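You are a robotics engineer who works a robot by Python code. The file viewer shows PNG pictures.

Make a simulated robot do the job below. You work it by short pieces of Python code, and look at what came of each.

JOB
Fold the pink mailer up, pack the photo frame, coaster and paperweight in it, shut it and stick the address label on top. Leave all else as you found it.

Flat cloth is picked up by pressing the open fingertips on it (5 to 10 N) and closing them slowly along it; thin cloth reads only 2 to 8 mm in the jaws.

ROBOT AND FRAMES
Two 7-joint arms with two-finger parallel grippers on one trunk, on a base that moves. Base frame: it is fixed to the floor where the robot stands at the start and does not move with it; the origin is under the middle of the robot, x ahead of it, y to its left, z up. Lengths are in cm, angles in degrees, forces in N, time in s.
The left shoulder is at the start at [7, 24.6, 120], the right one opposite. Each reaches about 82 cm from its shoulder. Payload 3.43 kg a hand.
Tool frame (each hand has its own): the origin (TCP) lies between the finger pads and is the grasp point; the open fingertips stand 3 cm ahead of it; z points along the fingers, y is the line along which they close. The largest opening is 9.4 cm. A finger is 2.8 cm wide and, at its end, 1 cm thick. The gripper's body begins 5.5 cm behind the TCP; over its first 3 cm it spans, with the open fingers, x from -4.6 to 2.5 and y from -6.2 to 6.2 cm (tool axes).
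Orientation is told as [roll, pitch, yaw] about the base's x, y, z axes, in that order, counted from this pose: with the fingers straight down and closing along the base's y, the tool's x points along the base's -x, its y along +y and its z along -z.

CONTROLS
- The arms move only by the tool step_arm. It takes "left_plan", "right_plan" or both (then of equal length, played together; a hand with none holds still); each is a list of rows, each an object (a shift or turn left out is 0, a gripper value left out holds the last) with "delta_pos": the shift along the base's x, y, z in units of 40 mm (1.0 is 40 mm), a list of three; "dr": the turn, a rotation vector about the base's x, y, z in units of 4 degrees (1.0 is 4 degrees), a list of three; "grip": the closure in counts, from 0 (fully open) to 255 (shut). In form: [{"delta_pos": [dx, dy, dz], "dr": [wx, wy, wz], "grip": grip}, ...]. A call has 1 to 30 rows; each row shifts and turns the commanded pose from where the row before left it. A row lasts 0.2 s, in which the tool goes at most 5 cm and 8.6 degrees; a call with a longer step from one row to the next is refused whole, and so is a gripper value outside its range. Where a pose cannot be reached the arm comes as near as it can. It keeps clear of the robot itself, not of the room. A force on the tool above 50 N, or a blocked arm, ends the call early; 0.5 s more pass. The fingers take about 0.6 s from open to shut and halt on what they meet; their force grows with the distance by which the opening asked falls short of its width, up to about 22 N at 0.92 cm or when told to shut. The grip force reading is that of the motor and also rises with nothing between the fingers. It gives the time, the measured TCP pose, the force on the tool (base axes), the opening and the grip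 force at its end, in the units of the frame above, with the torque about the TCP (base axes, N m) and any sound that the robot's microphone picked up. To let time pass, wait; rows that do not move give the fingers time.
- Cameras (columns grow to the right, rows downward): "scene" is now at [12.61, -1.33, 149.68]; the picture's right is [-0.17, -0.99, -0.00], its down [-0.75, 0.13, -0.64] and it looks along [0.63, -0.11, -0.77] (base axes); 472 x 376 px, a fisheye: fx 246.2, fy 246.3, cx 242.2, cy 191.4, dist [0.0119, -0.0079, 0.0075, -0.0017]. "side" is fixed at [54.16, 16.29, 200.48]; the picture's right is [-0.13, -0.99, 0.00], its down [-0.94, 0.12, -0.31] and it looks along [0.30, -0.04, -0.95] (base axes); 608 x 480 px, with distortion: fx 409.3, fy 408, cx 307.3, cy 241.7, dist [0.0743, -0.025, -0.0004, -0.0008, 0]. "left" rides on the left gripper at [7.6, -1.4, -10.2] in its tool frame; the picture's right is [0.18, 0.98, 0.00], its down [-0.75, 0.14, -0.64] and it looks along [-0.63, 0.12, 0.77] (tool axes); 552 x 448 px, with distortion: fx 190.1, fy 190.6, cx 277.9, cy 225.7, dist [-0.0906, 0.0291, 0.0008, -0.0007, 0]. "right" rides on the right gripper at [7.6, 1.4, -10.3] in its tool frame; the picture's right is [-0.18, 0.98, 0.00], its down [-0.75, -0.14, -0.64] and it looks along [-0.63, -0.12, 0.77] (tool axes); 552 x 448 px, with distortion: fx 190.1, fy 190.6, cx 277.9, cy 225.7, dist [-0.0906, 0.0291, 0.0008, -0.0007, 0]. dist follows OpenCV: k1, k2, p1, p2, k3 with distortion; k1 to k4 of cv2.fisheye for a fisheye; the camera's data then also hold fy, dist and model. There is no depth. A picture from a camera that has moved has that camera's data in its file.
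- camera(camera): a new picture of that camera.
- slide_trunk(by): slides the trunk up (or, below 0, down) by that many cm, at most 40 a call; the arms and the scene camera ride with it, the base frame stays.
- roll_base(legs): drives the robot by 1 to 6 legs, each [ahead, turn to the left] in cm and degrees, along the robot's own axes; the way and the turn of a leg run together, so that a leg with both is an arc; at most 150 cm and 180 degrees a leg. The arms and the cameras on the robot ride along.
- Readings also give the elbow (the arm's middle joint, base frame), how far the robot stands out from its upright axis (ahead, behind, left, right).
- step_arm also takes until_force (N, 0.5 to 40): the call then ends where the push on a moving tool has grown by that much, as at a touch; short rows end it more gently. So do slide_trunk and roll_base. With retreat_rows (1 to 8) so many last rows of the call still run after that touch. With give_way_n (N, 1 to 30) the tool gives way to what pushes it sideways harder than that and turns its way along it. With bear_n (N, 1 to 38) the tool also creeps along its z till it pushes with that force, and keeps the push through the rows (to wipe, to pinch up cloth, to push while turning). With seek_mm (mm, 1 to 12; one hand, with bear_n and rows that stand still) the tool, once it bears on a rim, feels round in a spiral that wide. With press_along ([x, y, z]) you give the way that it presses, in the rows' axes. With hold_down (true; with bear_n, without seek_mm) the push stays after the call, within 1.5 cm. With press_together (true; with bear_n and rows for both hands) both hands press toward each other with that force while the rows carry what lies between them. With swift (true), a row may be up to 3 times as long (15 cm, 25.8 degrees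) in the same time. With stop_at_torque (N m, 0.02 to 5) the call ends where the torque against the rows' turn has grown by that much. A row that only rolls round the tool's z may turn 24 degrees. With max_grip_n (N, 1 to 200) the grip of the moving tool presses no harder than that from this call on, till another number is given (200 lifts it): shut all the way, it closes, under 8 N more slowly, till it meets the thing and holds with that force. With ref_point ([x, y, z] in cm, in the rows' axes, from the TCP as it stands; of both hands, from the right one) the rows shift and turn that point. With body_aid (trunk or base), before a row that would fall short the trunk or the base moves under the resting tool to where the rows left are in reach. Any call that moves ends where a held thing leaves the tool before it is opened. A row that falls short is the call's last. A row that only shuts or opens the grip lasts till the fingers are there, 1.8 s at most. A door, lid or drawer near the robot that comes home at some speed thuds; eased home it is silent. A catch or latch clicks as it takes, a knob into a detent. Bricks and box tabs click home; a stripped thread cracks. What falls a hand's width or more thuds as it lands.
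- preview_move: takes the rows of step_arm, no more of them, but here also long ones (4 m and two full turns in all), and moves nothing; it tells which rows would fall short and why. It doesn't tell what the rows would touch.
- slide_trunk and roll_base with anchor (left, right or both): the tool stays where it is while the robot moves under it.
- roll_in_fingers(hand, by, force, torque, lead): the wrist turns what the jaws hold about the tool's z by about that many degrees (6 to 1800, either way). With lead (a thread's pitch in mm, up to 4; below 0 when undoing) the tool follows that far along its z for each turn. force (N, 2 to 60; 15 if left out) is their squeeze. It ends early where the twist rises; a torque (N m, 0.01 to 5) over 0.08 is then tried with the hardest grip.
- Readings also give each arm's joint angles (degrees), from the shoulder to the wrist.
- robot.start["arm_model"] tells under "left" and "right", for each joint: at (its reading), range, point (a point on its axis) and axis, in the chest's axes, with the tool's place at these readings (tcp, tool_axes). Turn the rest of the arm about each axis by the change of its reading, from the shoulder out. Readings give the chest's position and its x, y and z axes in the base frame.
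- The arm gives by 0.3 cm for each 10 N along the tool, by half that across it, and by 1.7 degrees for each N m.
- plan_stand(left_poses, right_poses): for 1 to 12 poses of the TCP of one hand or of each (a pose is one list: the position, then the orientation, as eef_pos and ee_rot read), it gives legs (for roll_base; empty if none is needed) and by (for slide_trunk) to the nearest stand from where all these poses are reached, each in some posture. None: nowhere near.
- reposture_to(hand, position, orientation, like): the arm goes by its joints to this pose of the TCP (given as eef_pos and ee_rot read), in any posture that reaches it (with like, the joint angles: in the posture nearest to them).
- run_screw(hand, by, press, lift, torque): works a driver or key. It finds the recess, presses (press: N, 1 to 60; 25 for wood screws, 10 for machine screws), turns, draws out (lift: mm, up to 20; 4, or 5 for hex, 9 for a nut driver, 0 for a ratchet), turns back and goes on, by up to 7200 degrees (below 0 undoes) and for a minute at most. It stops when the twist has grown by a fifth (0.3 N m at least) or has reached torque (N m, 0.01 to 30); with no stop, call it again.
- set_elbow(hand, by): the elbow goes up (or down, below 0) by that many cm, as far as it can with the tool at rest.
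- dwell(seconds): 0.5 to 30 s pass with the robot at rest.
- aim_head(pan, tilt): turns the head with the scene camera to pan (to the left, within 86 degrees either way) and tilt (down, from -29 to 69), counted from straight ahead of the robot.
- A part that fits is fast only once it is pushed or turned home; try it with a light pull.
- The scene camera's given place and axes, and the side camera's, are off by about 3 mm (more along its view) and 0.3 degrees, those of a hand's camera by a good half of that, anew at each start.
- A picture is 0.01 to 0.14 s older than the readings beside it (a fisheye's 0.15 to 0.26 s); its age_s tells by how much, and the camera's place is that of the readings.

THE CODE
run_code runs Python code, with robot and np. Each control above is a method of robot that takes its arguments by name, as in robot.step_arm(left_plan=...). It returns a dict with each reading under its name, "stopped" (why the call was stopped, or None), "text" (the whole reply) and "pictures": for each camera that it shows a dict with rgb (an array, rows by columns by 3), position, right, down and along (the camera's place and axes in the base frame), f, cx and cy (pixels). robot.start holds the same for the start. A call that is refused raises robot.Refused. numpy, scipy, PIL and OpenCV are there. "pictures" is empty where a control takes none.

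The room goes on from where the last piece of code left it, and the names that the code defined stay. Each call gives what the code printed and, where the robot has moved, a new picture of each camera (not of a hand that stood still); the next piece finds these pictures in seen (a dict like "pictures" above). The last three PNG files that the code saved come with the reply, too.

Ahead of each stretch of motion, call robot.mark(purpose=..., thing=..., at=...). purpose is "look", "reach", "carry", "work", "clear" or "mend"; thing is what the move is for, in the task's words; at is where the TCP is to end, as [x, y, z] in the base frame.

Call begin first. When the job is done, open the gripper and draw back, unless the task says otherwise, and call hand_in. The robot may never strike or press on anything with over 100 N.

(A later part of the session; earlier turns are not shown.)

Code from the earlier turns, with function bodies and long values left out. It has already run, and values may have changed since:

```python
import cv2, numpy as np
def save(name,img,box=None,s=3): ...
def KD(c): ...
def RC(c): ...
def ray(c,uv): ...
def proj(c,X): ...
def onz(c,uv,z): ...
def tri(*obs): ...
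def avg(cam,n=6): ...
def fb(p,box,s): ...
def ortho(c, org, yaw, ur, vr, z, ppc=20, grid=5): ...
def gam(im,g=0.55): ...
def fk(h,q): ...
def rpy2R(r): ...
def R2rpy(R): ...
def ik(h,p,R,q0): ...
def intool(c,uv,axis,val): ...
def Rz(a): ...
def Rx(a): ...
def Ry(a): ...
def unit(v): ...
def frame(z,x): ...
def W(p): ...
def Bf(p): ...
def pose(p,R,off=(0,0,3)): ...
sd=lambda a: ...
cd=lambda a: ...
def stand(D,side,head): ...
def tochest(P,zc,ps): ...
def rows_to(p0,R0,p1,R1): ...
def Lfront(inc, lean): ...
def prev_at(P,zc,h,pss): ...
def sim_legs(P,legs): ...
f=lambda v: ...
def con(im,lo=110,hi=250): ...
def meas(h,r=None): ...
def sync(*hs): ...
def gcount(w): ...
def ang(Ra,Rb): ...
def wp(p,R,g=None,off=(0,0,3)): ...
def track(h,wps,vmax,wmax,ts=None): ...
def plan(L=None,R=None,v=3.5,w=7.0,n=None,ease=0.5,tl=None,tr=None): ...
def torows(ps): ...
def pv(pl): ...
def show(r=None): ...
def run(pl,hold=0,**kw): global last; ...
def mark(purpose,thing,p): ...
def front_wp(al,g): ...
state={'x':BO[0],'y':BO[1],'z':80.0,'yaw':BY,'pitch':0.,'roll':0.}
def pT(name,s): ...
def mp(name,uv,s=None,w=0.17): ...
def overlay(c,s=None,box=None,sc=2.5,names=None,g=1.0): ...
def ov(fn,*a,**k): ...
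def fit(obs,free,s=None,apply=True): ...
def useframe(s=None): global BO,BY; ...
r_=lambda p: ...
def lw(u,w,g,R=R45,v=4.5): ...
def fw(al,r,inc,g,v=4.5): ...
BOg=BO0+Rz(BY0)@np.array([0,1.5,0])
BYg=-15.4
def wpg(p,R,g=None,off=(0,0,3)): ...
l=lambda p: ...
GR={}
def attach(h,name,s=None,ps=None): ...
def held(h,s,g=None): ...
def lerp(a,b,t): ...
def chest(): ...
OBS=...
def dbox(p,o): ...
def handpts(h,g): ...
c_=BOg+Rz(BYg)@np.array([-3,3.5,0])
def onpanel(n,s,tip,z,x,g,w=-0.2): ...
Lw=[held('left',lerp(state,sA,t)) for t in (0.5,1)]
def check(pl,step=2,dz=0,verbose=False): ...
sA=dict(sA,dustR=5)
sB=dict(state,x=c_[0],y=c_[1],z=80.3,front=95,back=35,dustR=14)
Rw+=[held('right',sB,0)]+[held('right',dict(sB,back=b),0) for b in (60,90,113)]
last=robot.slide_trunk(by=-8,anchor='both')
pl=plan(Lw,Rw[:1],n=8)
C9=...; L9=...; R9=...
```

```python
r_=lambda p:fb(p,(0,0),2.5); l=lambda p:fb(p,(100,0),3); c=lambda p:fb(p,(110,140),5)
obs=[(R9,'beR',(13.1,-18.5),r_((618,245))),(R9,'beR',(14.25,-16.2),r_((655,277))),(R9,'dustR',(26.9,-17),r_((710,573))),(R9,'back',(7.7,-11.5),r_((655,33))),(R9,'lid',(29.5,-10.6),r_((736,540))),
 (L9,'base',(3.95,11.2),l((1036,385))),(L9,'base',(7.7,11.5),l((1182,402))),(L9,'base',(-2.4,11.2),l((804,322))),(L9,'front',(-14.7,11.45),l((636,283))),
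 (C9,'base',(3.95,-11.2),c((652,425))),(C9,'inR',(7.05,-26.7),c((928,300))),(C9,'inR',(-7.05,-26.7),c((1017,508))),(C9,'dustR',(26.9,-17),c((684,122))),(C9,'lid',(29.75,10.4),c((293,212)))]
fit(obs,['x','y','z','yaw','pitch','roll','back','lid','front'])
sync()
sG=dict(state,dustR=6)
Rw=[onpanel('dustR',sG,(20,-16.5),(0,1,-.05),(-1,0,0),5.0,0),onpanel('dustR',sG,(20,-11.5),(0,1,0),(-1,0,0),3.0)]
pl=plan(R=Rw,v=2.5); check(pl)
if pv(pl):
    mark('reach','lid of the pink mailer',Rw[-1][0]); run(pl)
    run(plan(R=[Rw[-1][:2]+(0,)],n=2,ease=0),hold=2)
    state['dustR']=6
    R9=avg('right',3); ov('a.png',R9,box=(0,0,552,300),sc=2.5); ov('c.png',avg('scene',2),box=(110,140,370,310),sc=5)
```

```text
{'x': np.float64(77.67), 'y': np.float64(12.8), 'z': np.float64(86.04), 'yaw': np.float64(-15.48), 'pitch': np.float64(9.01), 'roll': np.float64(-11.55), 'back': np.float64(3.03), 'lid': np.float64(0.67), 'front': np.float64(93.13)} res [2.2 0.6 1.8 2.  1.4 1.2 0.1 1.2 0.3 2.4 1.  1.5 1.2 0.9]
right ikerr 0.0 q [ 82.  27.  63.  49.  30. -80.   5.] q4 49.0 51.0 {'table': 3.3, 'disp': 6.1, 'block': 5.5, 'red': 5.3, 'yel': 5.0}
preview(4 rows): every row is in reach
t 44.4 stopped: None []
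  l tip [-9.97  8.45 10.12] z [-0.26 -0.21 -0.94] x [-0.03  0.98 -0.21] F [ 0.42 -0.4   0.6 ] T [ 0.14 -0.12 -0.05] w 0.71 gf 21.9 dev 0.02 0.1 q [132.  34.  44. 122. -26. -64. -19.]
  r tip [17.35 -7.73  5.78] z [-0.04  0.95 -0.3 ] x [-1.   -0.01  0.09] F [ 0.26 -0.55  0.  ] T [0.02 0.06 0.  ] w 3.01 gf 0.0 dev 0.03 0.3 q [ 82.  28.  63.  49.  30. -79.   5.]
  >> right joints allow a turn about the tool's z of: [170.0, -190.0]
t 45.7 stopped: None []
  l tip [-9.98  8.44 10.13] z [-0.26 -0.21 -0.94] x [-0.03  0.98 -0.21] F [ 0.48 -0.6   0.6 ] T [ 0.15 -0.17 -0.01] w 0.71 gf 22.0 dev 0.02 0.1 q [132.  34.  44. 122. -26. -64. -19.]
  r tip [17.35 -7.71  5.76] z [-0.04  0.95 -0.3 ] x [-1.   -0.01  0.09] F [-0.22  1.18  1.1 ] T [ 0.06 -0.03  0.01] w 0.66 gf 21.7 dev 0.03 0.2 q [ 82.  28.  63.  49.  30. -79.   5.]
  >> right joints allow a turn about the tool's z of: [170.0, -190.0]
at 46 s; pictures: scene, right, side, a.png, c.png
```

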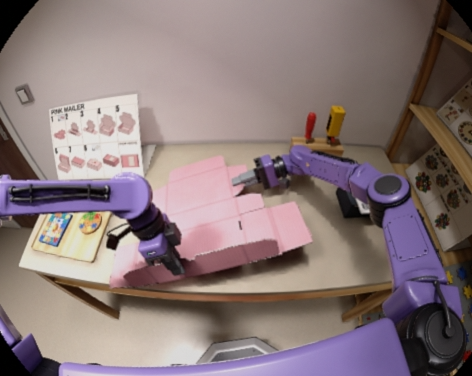

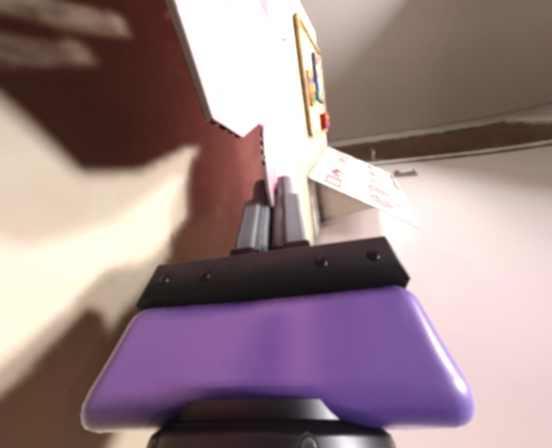

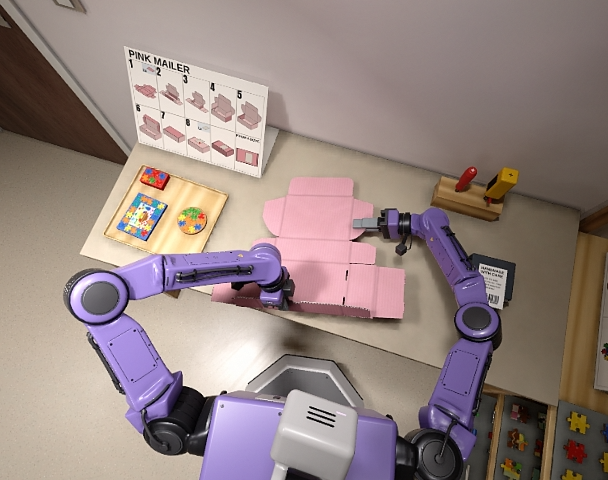

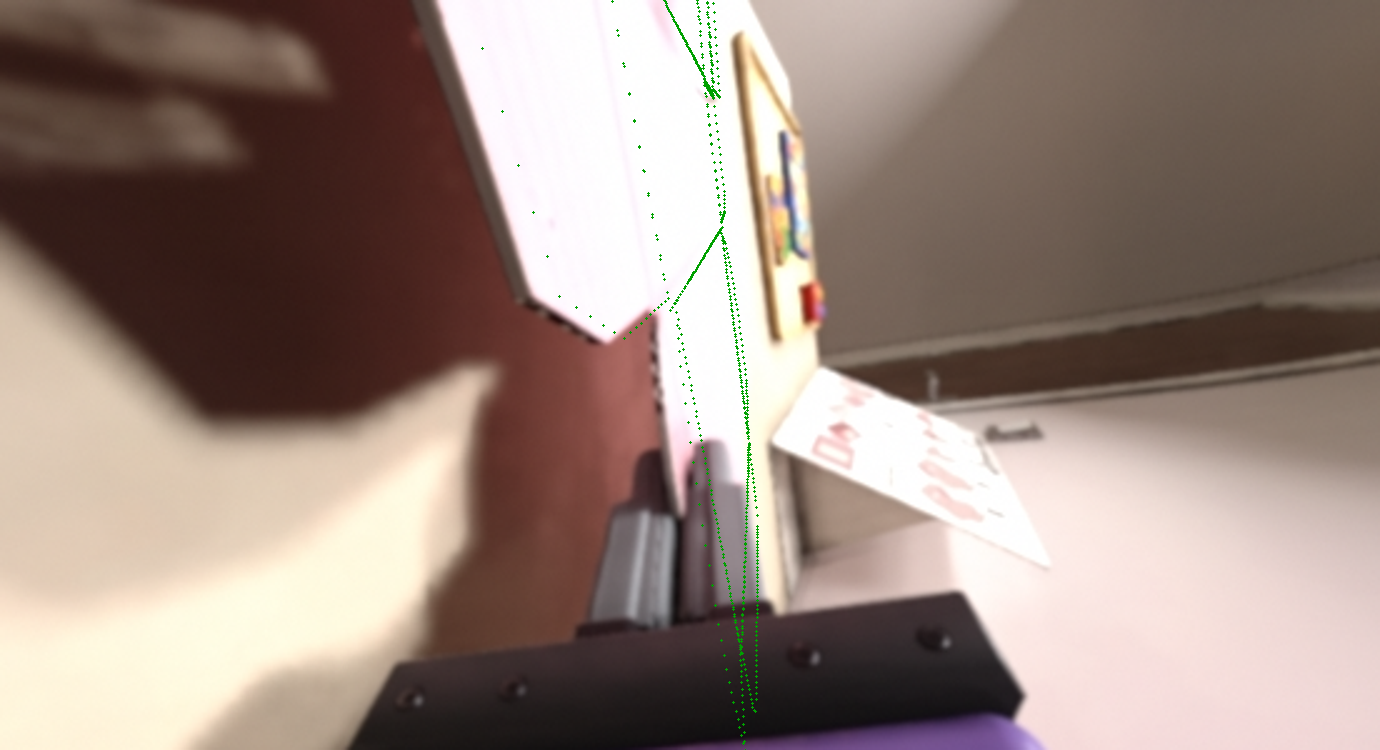

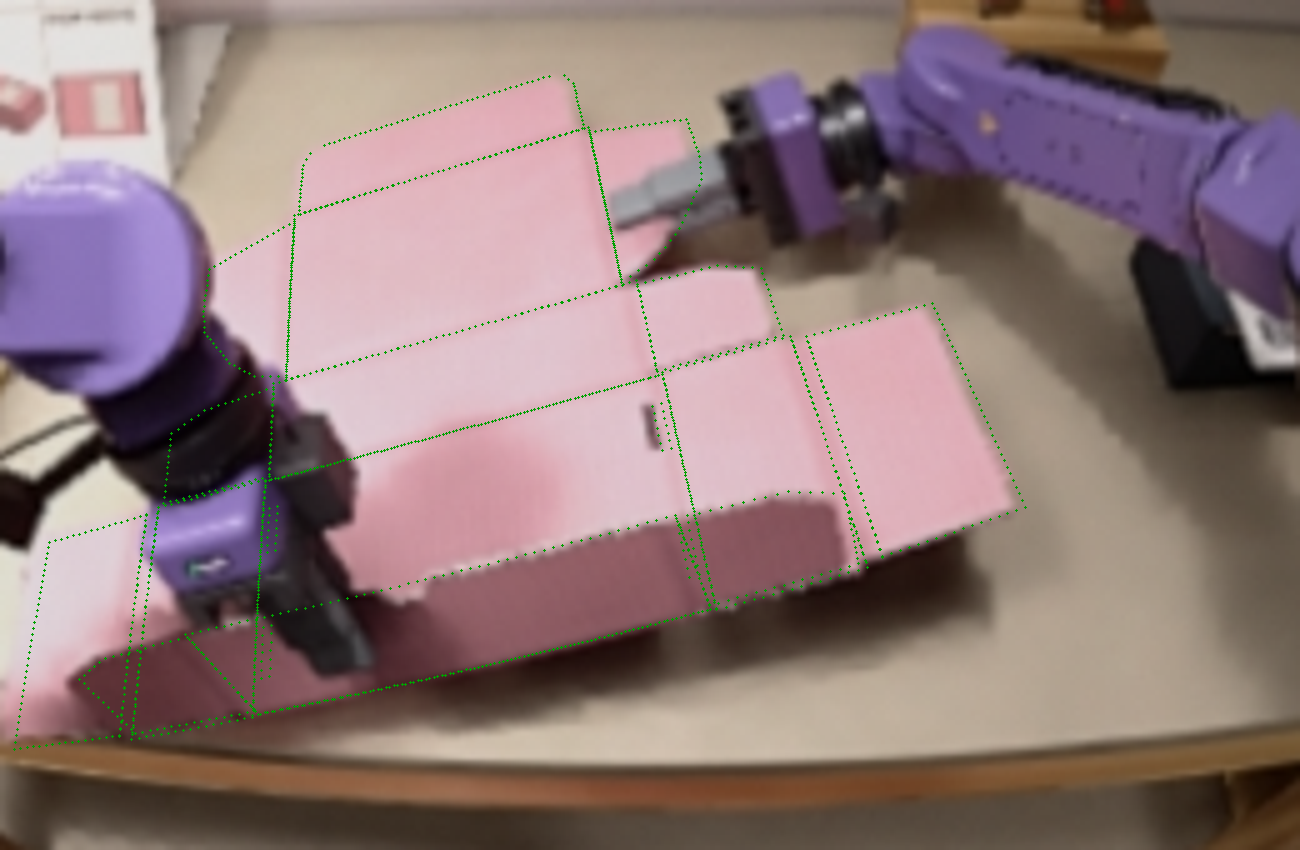

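```python
sync(); old=GR['left']; attach('left','front'); attach('right','dustR'); print(old[1],GR['left'][1],GR['right'][1],GR['right'][2])
def both(states):
    ts=np.linspace(0,1,len(states)+1)[1:]
    return dict(L=[held('left',s) for s in states],R=[held('right',s) for s in states],tl=ts,tr=ts)
s0=dict(state); c_=BOg+Rz(BYg)@np.array([-2,3,0])
sB=dict(state,x=c_[0],y=c_[1],z=80.4,yaw=BYg,pitch=0,roll=0,front=96,back=42,lid=4,dustR=12)
sts=[]
for t in np.linspace(0,1,7)[1:]:
    s=lerp(s0,sB,t); s['lid']+=7*np.sin(np.pi*t); sts.append(s)
pl=plan(**both(sts),n=10); check(pl)
if pv(pl):
    mark('work','fold the back wall of the pink mailer up',pl['right'][-1][0]); run(pl,until_force=16)
    state.update(sB); useframe(); print(last['right_elbow'])
    ov('a.png',avg('right',2),box=(0,0,552,300),sc=2.5); ov('b.png',avg('left',2),box=(100,0,552,300),sc=3); ov('c.png',avg('scene',2),box=(110,140,370,310),sc=5)
```

```text
[-14.06   4.22  -0.46] [-14.3    4.29  -0.06] [ 20.03 -14.5   -0.22] [[-1. -0.  0.]
 [ 0.  0.  1.]
 [-0.  1. -0.]]
left ikerr 0.0 q [130.  17.  41. 120. -37. -56.  -9.] q4 120.0 122.0 {'table': 4.1}
right ikerr 0.0 q [ 77.  45.  76.  75.  23. -58. -57.] q4 49.0 75.0 {'table': 3.5, 'disp': 5.2, 'block': 5.5, 'red': 7.2}
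preview(10 rows): every row is in reach
t 48.8 stopped: None []
  l tip [-9.77  7.21  4.27] z [-0.17 -0.02 -0.98] x [ 0.01  1.   -0.02] F [-2.78  1.41 -2.9 ] T [ 0.02  0.04 -0.09] w 0.7 gf 21.6 dev 0.25 0.7 q [130.  17.  41. 120. -37. -56.  -9.]
  r tip [14.8  -8.73  9.36] z [ 0.15  0.98 -0.14] x [-0.69  0.01 -0.72] F [ 2.89 -1.07  0.2 ] T [ 0.13  0.18 -0.07] w 0.67 gf 22.3 dev 0.39 0.4 q [ 76.  46.  77.  76.  22. -58. -56.]
  >> left joints allow a turn about the tool's z of: [230.0, -160.0]
  >> right joints allow a turn about the tool's z of: [240.0, -150.0]
[52.4, -29.02, 106.24]
at 49 s; pictures: scene, right, left, side, a.png, b.png, c.png
```

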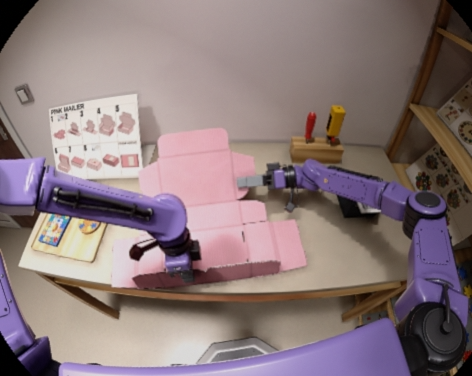

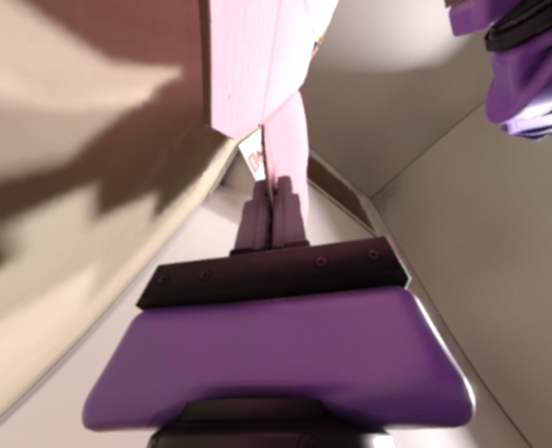

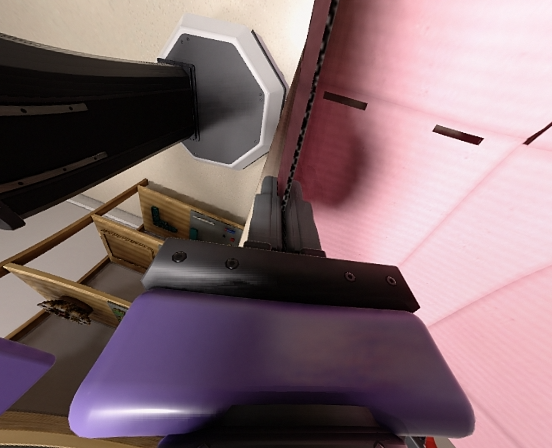

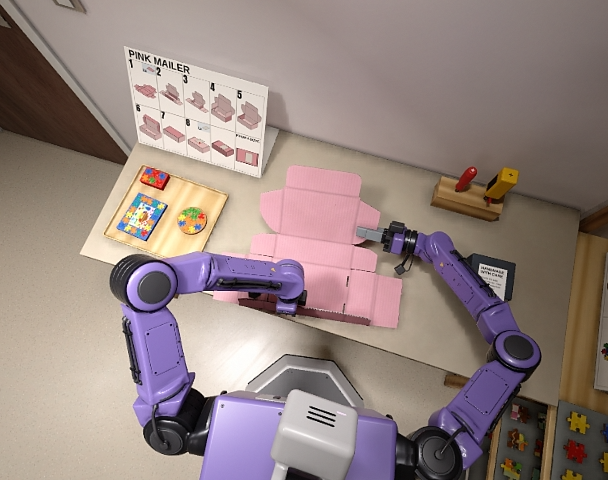

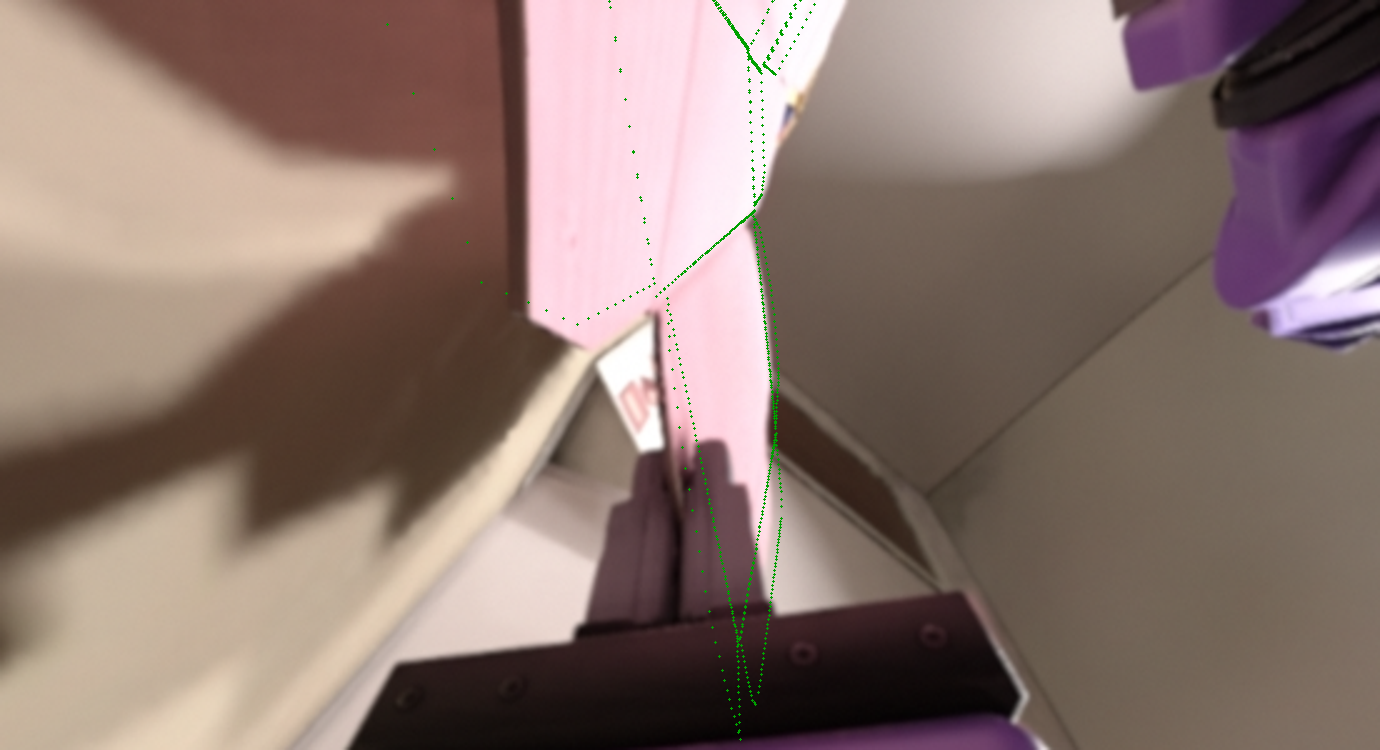

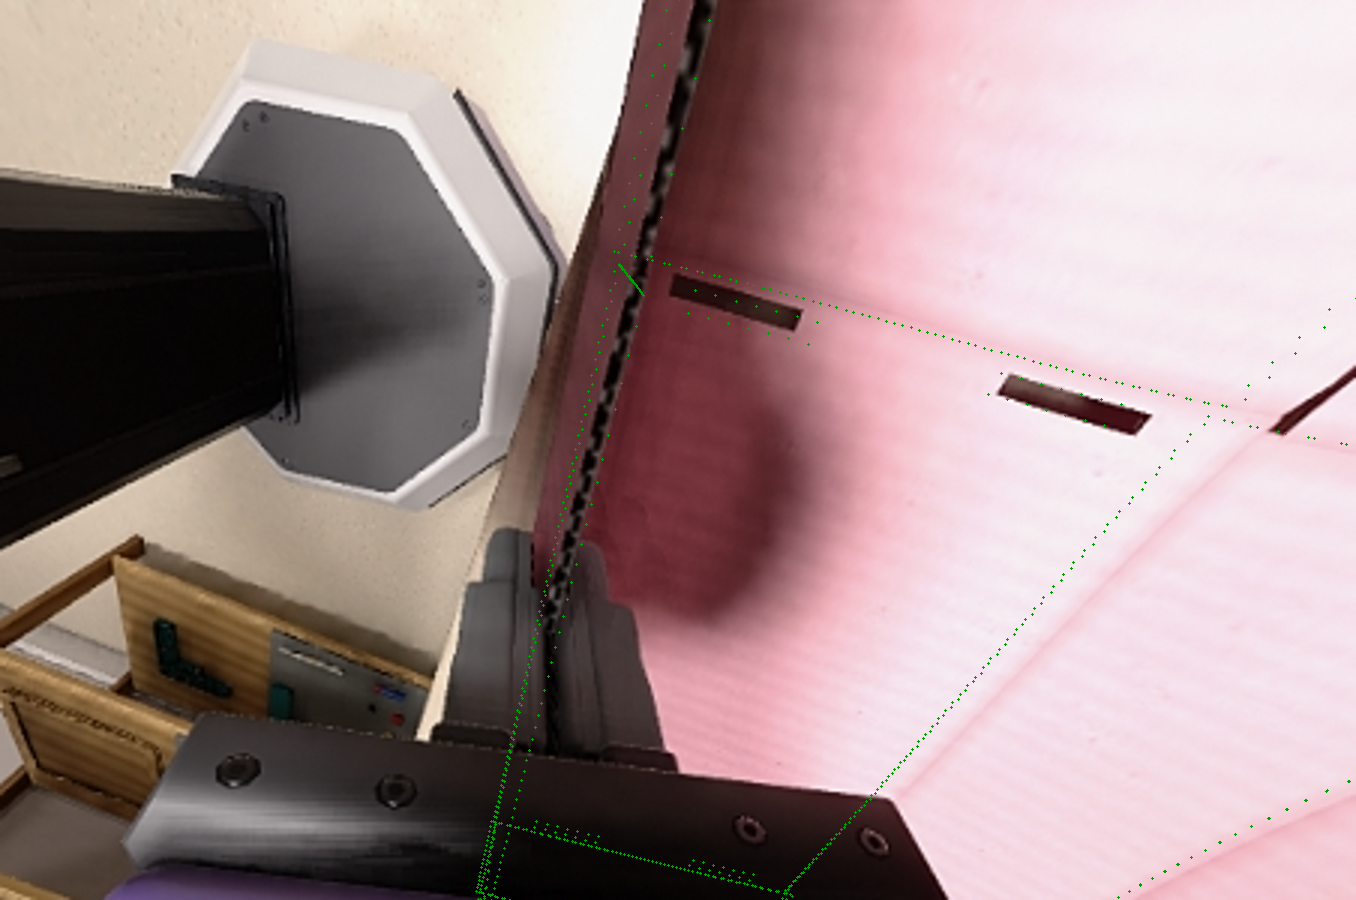

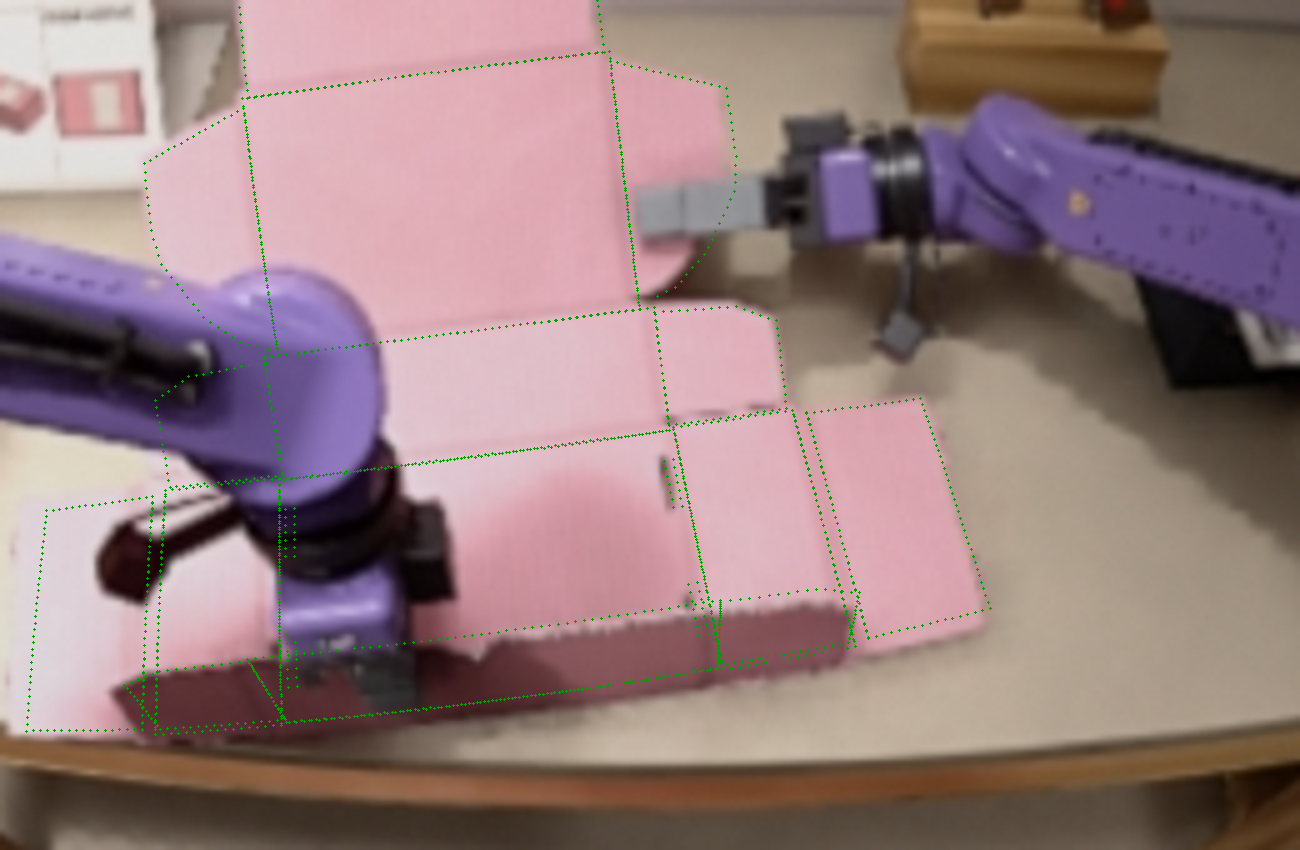

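```python
R10=avg('right',2);L10=avg('left',2);C10=avg('scene',2)
obs=[(R10,'beR',(13.1,-18.5),r_((528,317))),(R10,'beR',(14.25,-16.2),r_((590,349))),(R10,'back',(14.7,-11.2),r_((652,313))),(R10,'lid',(14.85,10.8),r_((750,222))),
 (L10,'base',(3.95,11.2),l((1075,404))),(L10,'base',(7.7,11.5),l((1274,432))),(L10,'base',(-3.95,11.2),l((736,302))),
 (C10,'base',(3.95,-11.2),c((668,482))),(C10,'inR',(7.05,-26.7),c((925,398))),(C10,'inR',(-7.05,-26.7),c((985,625))),(C10,'dustR',(26.9,-17),c((720,88))),(C10,'lid',(29.75,10.4),c((243,97))),(C10,'lid',(29.75,-10.4),c((603,52))),(C10,'beR',(13.1,-18.5),c((778,322))),(C10,'base',(7.7,-11.5),c((668,424)))]
sF=fit(obs,['x','y','z','yaw','pitch','roll','back','lid'],s=dict(state,pitch=-6,back=28,lid=12),apply=False)
R,t=pT('lid',sF); print('R tip on lid',R.T@(meas('right')[0]+3*meas('right')[1][:,2]-t), 'lid world',sF['back']+sF['lid']-sF['pitch'])
print('front hinge',Bf(mp('base',(-7.55,0),sF,0.09)[0]),'lid crease',Bf(mp('back',(14.85,0),sF,.09)[0]),'model',Bf(mp('back',(14.85,0),state,.09)[0]))
```

```text
{'x': np.float64(77.72), 'y': np.float64(12.36), 'z': np.float64(81.56), 'yaw': np.float64(-15.99), 'pitch': np.float64(-7.6), 'roll': np.float64(-0.08), 'back': np.float64(15.82), 'lid': np.float64(13.94)} res [0.6 0.5 3.6 0.4 1.4 0.5 0.4 1.9 1.5 1.7 1.4 2.9 0.6 1.8 1.2]
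R tip on lid [ 19.9  -11.64   1.01] lid world 37.358112648909795
front hinge [-8.2   0.16  0.65] lid crease [13.46 -0.06  5.55] model [12.97 -0.    5.37]
at 49 s; pictures: none, as the robot has not moved
```

```python
def shifted(s,du=0,dv=0,dw=0):
    d=Rz(s['yaw'])@np.array([du,dv,dw]); return dict(s,x=s['x']+d[0],y=s['y']+d[1],z=s['z']+d[2])
def both2(sl,sr):
    ts=np.linspace(0,1,len(sl)+1)[1:]
    return dict(L=[held('left',s) for s in sl],R=[held('right',s) for s in sr],tl=ts,tr=ts)
c_=BOg+Rz(BYg)@np.array([0,1,0])
sC=dict(sB,x=c_[0],y=c_[1],z=80.2,front=82,back=85,lid=4,dustR=8)
sl=[];sr=[]
for t in np.linspace(0,1,7)[1:]:
    s=lerp(sB,sC,t); s['front']=96-14*min(1,1.6*t); sl.append(s); sr.append(shifted(s,-0.9*min(1,3*t),0,-0.2*t))
pl=plan(**both2(sl,sr),n=10); check(pl)
if pv(pl):
    mark('work','fold the back wall of the pink mailer up',pl['right'][-1][0]); run(pl,until_force=16)
    state.update(sC); useframe(); print(last['right_elbow'])
    R10=avg('right',2);L10=avg('left',2);C10=avg('scene',2)
    ov('a.png',R10,box=(0,0,552,300),sc=2.5); ov('b.png',L10,box=(100,0,552,300),sc=3); ov('c.png',C10,box=(110,110,370,310),sc=5)
```

```text
left ikerr 0.0 q [138.   6.  39. 126. -54. -40.   5.] q4 120.0 128.0 {'table': 3.9}
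right ikerr 0.0 q [  65.   60.   90.   94.   20.  -57. -102.] q4 76.0 94.0 {'table': 2.2, 'disp': 3.2}
preview(10 rows): every row is in reach
t 52.6 stopped: None []
  l tip [-6.83  2.23  3.92] z [ 0.07 -0.02 -1.  ] x [ 0.01  1.   -0.02] F [-3.46  1.64  0.9 ] T [-0.13  0.15 -0.23] w 0.71 gf 21.8 dev 0.41 0.7 q [137.   7.  40. 126. -54. -40.   5.]
  r tip [  9.62 -13.66  12.87] z [ 0.15  0.99 -0.  ] x [-0.01  0.   -1.  ] F [ 2.23 -2.08  0.6 ] T [-0.1  -0.05 -0.07] w 0.69 gf 22.1 dev 0.35 0.4 q [  66.   61.   89.   95.   20.  -56. -102.]
  >> left joints allow a turn about the tool's z of: [200.0, -130.0]
  >> right joints allow a turn about the tool's z of: [290.0, -100.0]
[45.17, -32.5, 105.5]
at 53 s; pictures: scene, right, left, side, a.png, b.png, c.png
```

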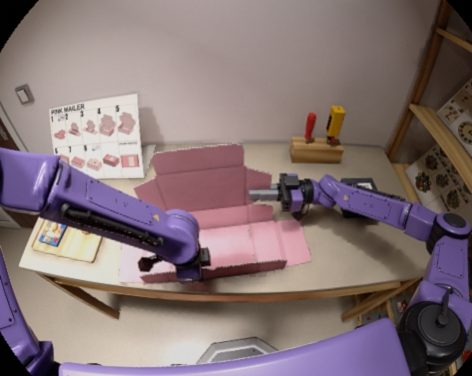

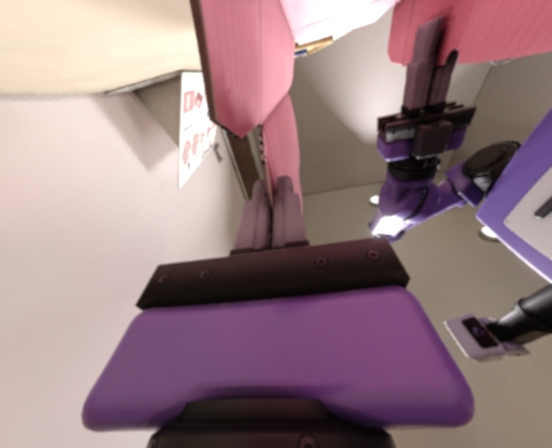

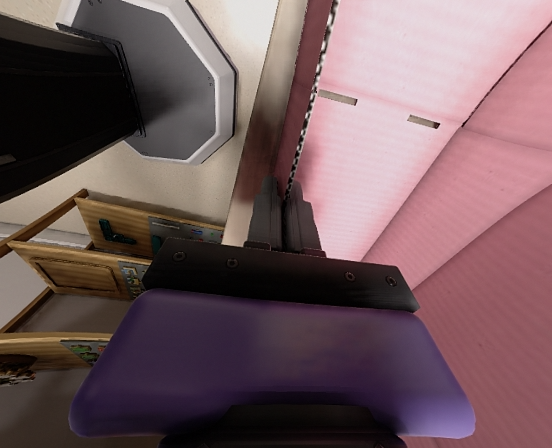

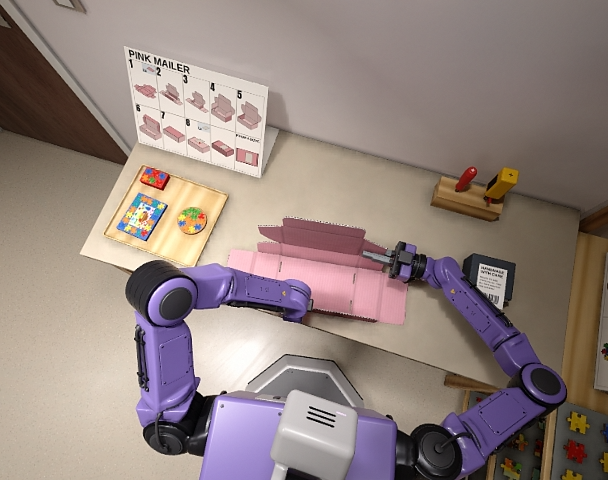

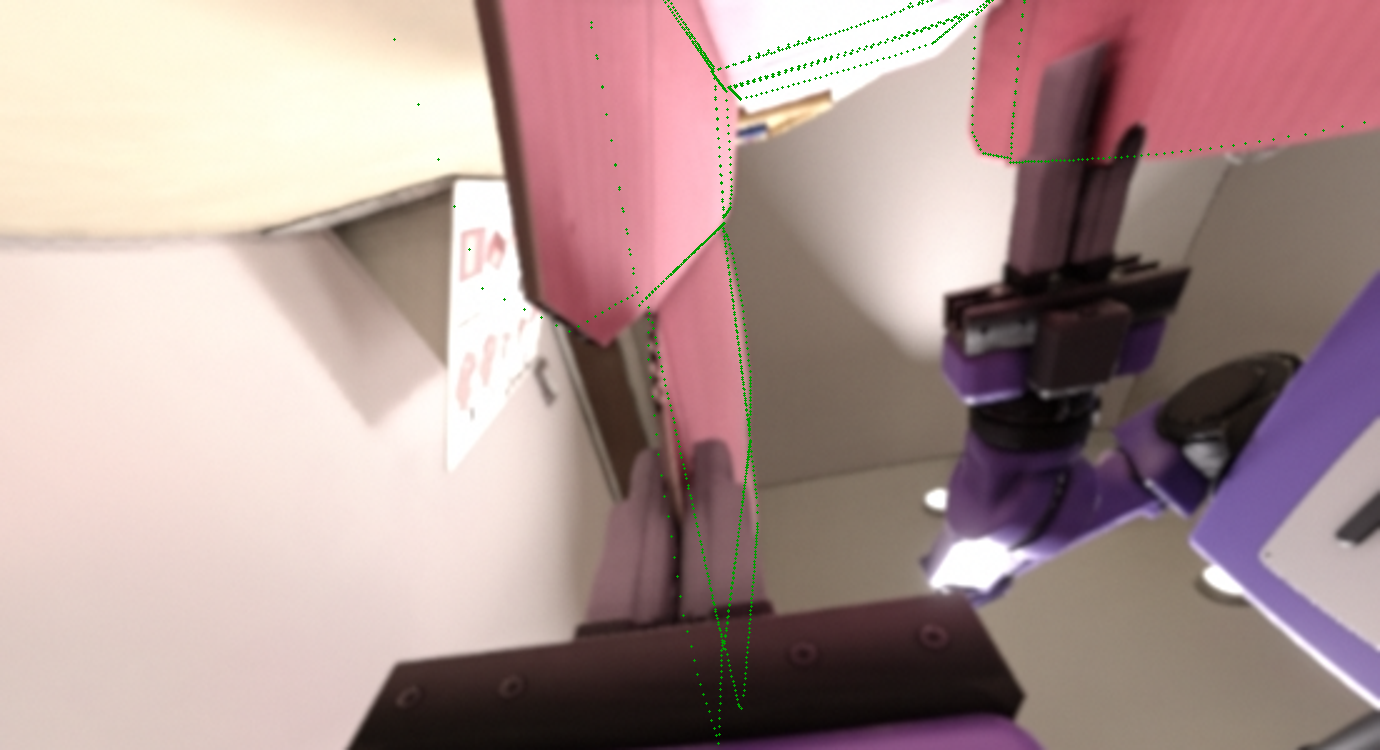

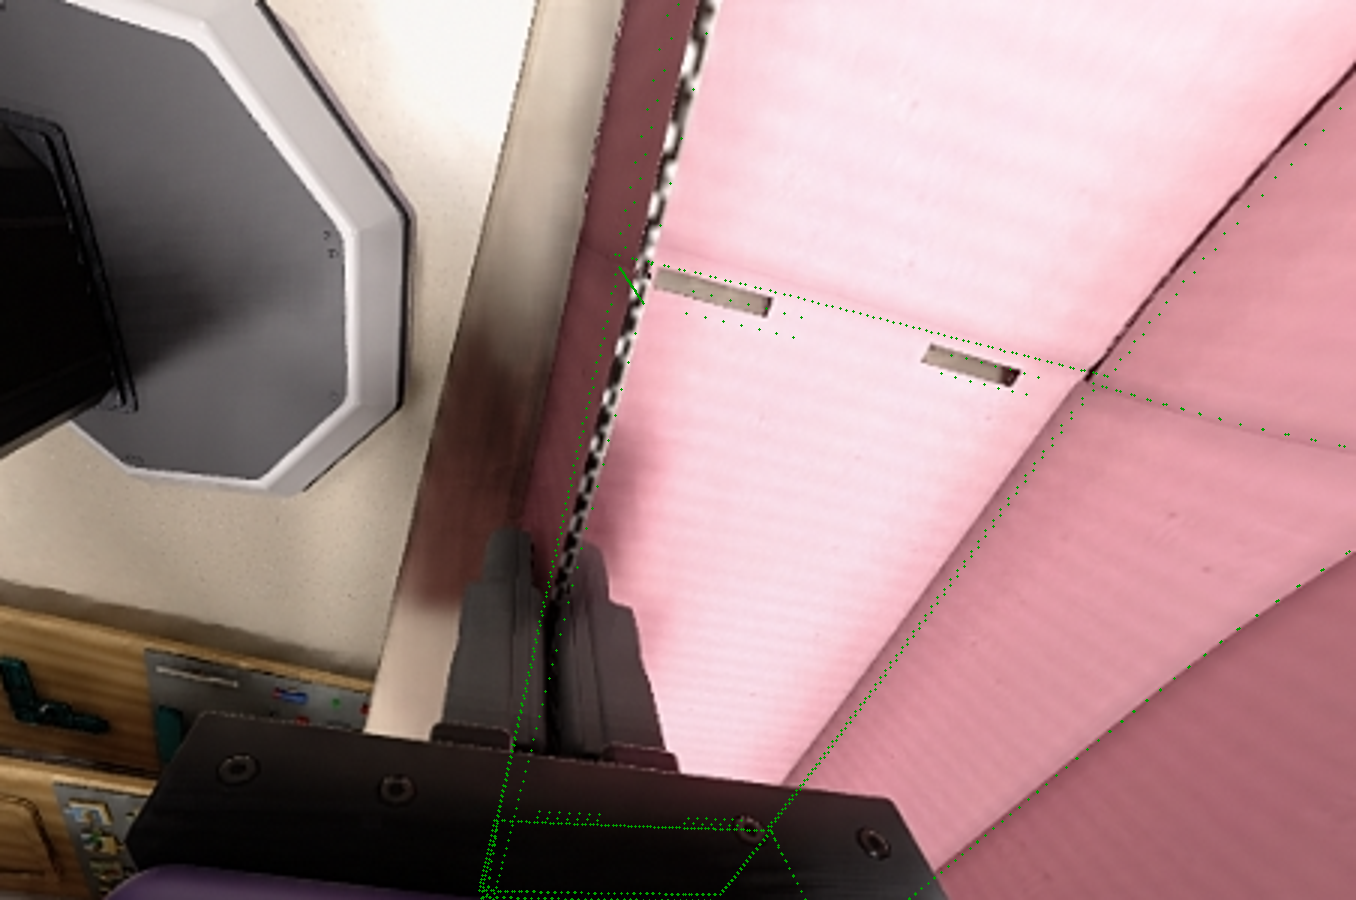

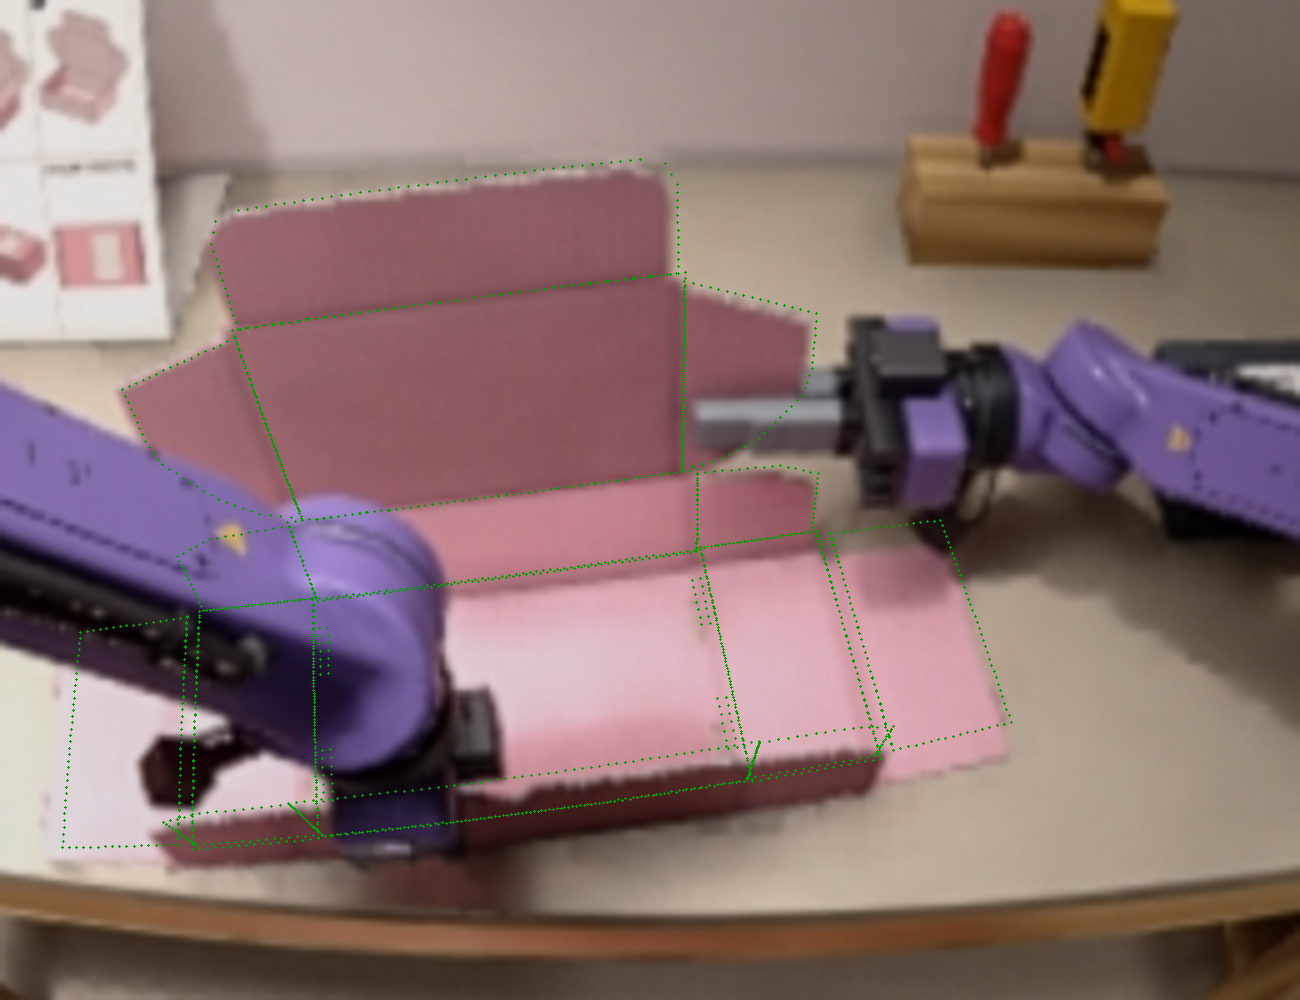

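```python
c=lambda p:fb(p,(110,110),5)
obs=[(R10,'beR',(13.1,-18.5),r_((538,300))),(R10,'beR',(14.25,-16.2),r_((605,345))),(R10,'back',(14.7,-11.2),r_((652,313))),(R10,'lid',(14.85,10.8),r_((727,228))),(R10,'front',(-14.7,11.45),r_((1010,163))),
 (L10,'base',(3.95,11.2),l((971,365))),(L10,'base',(7.6,11.5),l((1088,377))),(L10,'base',(-2.4,11.2),l((770,307))),(L10,'front',(-14.7,11.45),l((636,300))),
 (C10,'inR',(7.05,-26.7),c((937,548))),(C10,'inR',(-7.05,-26.7),c((1008,757))),(C10,'dustR',(26.9,-17),c((808,325))),(C10,'lid',(29.75,10.4),c((232,334))),(C10,'lid',(29.75,-10.4),c((675,279))),(C10,'beR',(13.1,-18.5),c((812,483)))]
sF=fit(obs,['x','y','z','yaw','pitch','roll','back','lid','front'],s=dict(state,back=80,lid=8,front=90),apply=False)
print(Bf([sF['x'],sF['y'],sF['z']]))
R,t=pT('lid',sF); print('R tip on lid',R.T@(meas('right')[0]+3*meas('right')[1][:,2]-t), 'lid world',sF['back']+sF['lid']-sF['pitch'])
```

```text
{'x': np.float64(78.62), 'y': np.float64(10.06), 'z': np.float64(80.47), 'yaw': np.float64(-15.79), 'pitch': np.float64(-2.01), 'roll': np.float64(0.43), 'back': np.float64(75.91), 'lid': np.float64(12.72), 'front': np.float64(92.14)} res [0.9 1.7 3.6 1.4 0.7 1.  0.7 1.4 2.  3.2 2.6 3.1 0.6 2.3 2. ]
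[-1.23  0.1   0.47]
R tip on lid [ 19.85 -11.61   0.19] lid world 90.64000068589544
at 53 s; pictures: none, as the robot has not moved
```

```python
sD=dict(sC,front=78,back=119,lid=-10,dustR=6)
sl=[];sr=[]
for t in np.linspace(0,1,5)[1:]:
    s=lerp(sC,sD,t); sl.append(s); sr.append(shifted(s,-0.9,0,-0.2+0.3*t))
pl=plan(**both2(sl,sr),n=6); check(pl)
if pv(pl):
    mark('work','fold the back wall of the pink mailer up',pl['right'][-1][0]); run(pl,until_force=16)
    state.update(shifted(dict(sF,back=108,lid=2,front=88,pitch=0,z=80.1),-0.1)); print(last['right_elbow'])
    R10=avg('right',2);L10=avg('left',2);C10=avg('scene',2)
    ov('a.png',R10,box=(0,0,552,300),sc=2.5); ov('b.png',L10,box=(100,0,552,300),sc=3); ov('c.png',C10,box=(110,110,370,310),sc=5)
```

```text
left ikerr 0.0 q [141.   2.  38. 128. -61. -35.  11.] q4 125.0 128.0 {'table': 3.7}
right ikerr 0.0 q [  58.   66.   92.  103.   20.  -57. -127.] q4 94.0 103.0 {'table': 0.8, 'disp': 2.7}
preview(6 rows): every row is in reach
t 55.7 stopped: None []
  l tip [-9.1   4.19  3.9 ] z [ 0.14 -0.02 -0.99] x [ 0.01  1.   -0.02] F [-4.36  1.91  1.8 ] T [-0.05  0.17 -0.4 ] w 0.72 gf 21.4 dev 0.42 0.9 q [141.   3.  38. 129. -61. -35.  11.]
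  r tip [  1.71 -11.69  12.01] z [0.11 0.99 0.03] x [ 0.34 -0.01 -0.94] F [ 2.25 -1.77  2.9 ] T [-0.2  -0.23 -0.18] w 0.68 gf 22.0 dev 0.33 1.0 q [  59.   67.   92.  104.   20.  -56. -128.]
  >> left joints allow a turn about the tool's z of: [200.0, -120.0]
  >> right joints allow a turn about the tool's z of: [320.0, -50.0]
[41.54, -33.3, 105.09]
at 56 s; pictures: scene, right, left, side, a.png, b.png, c.png
```

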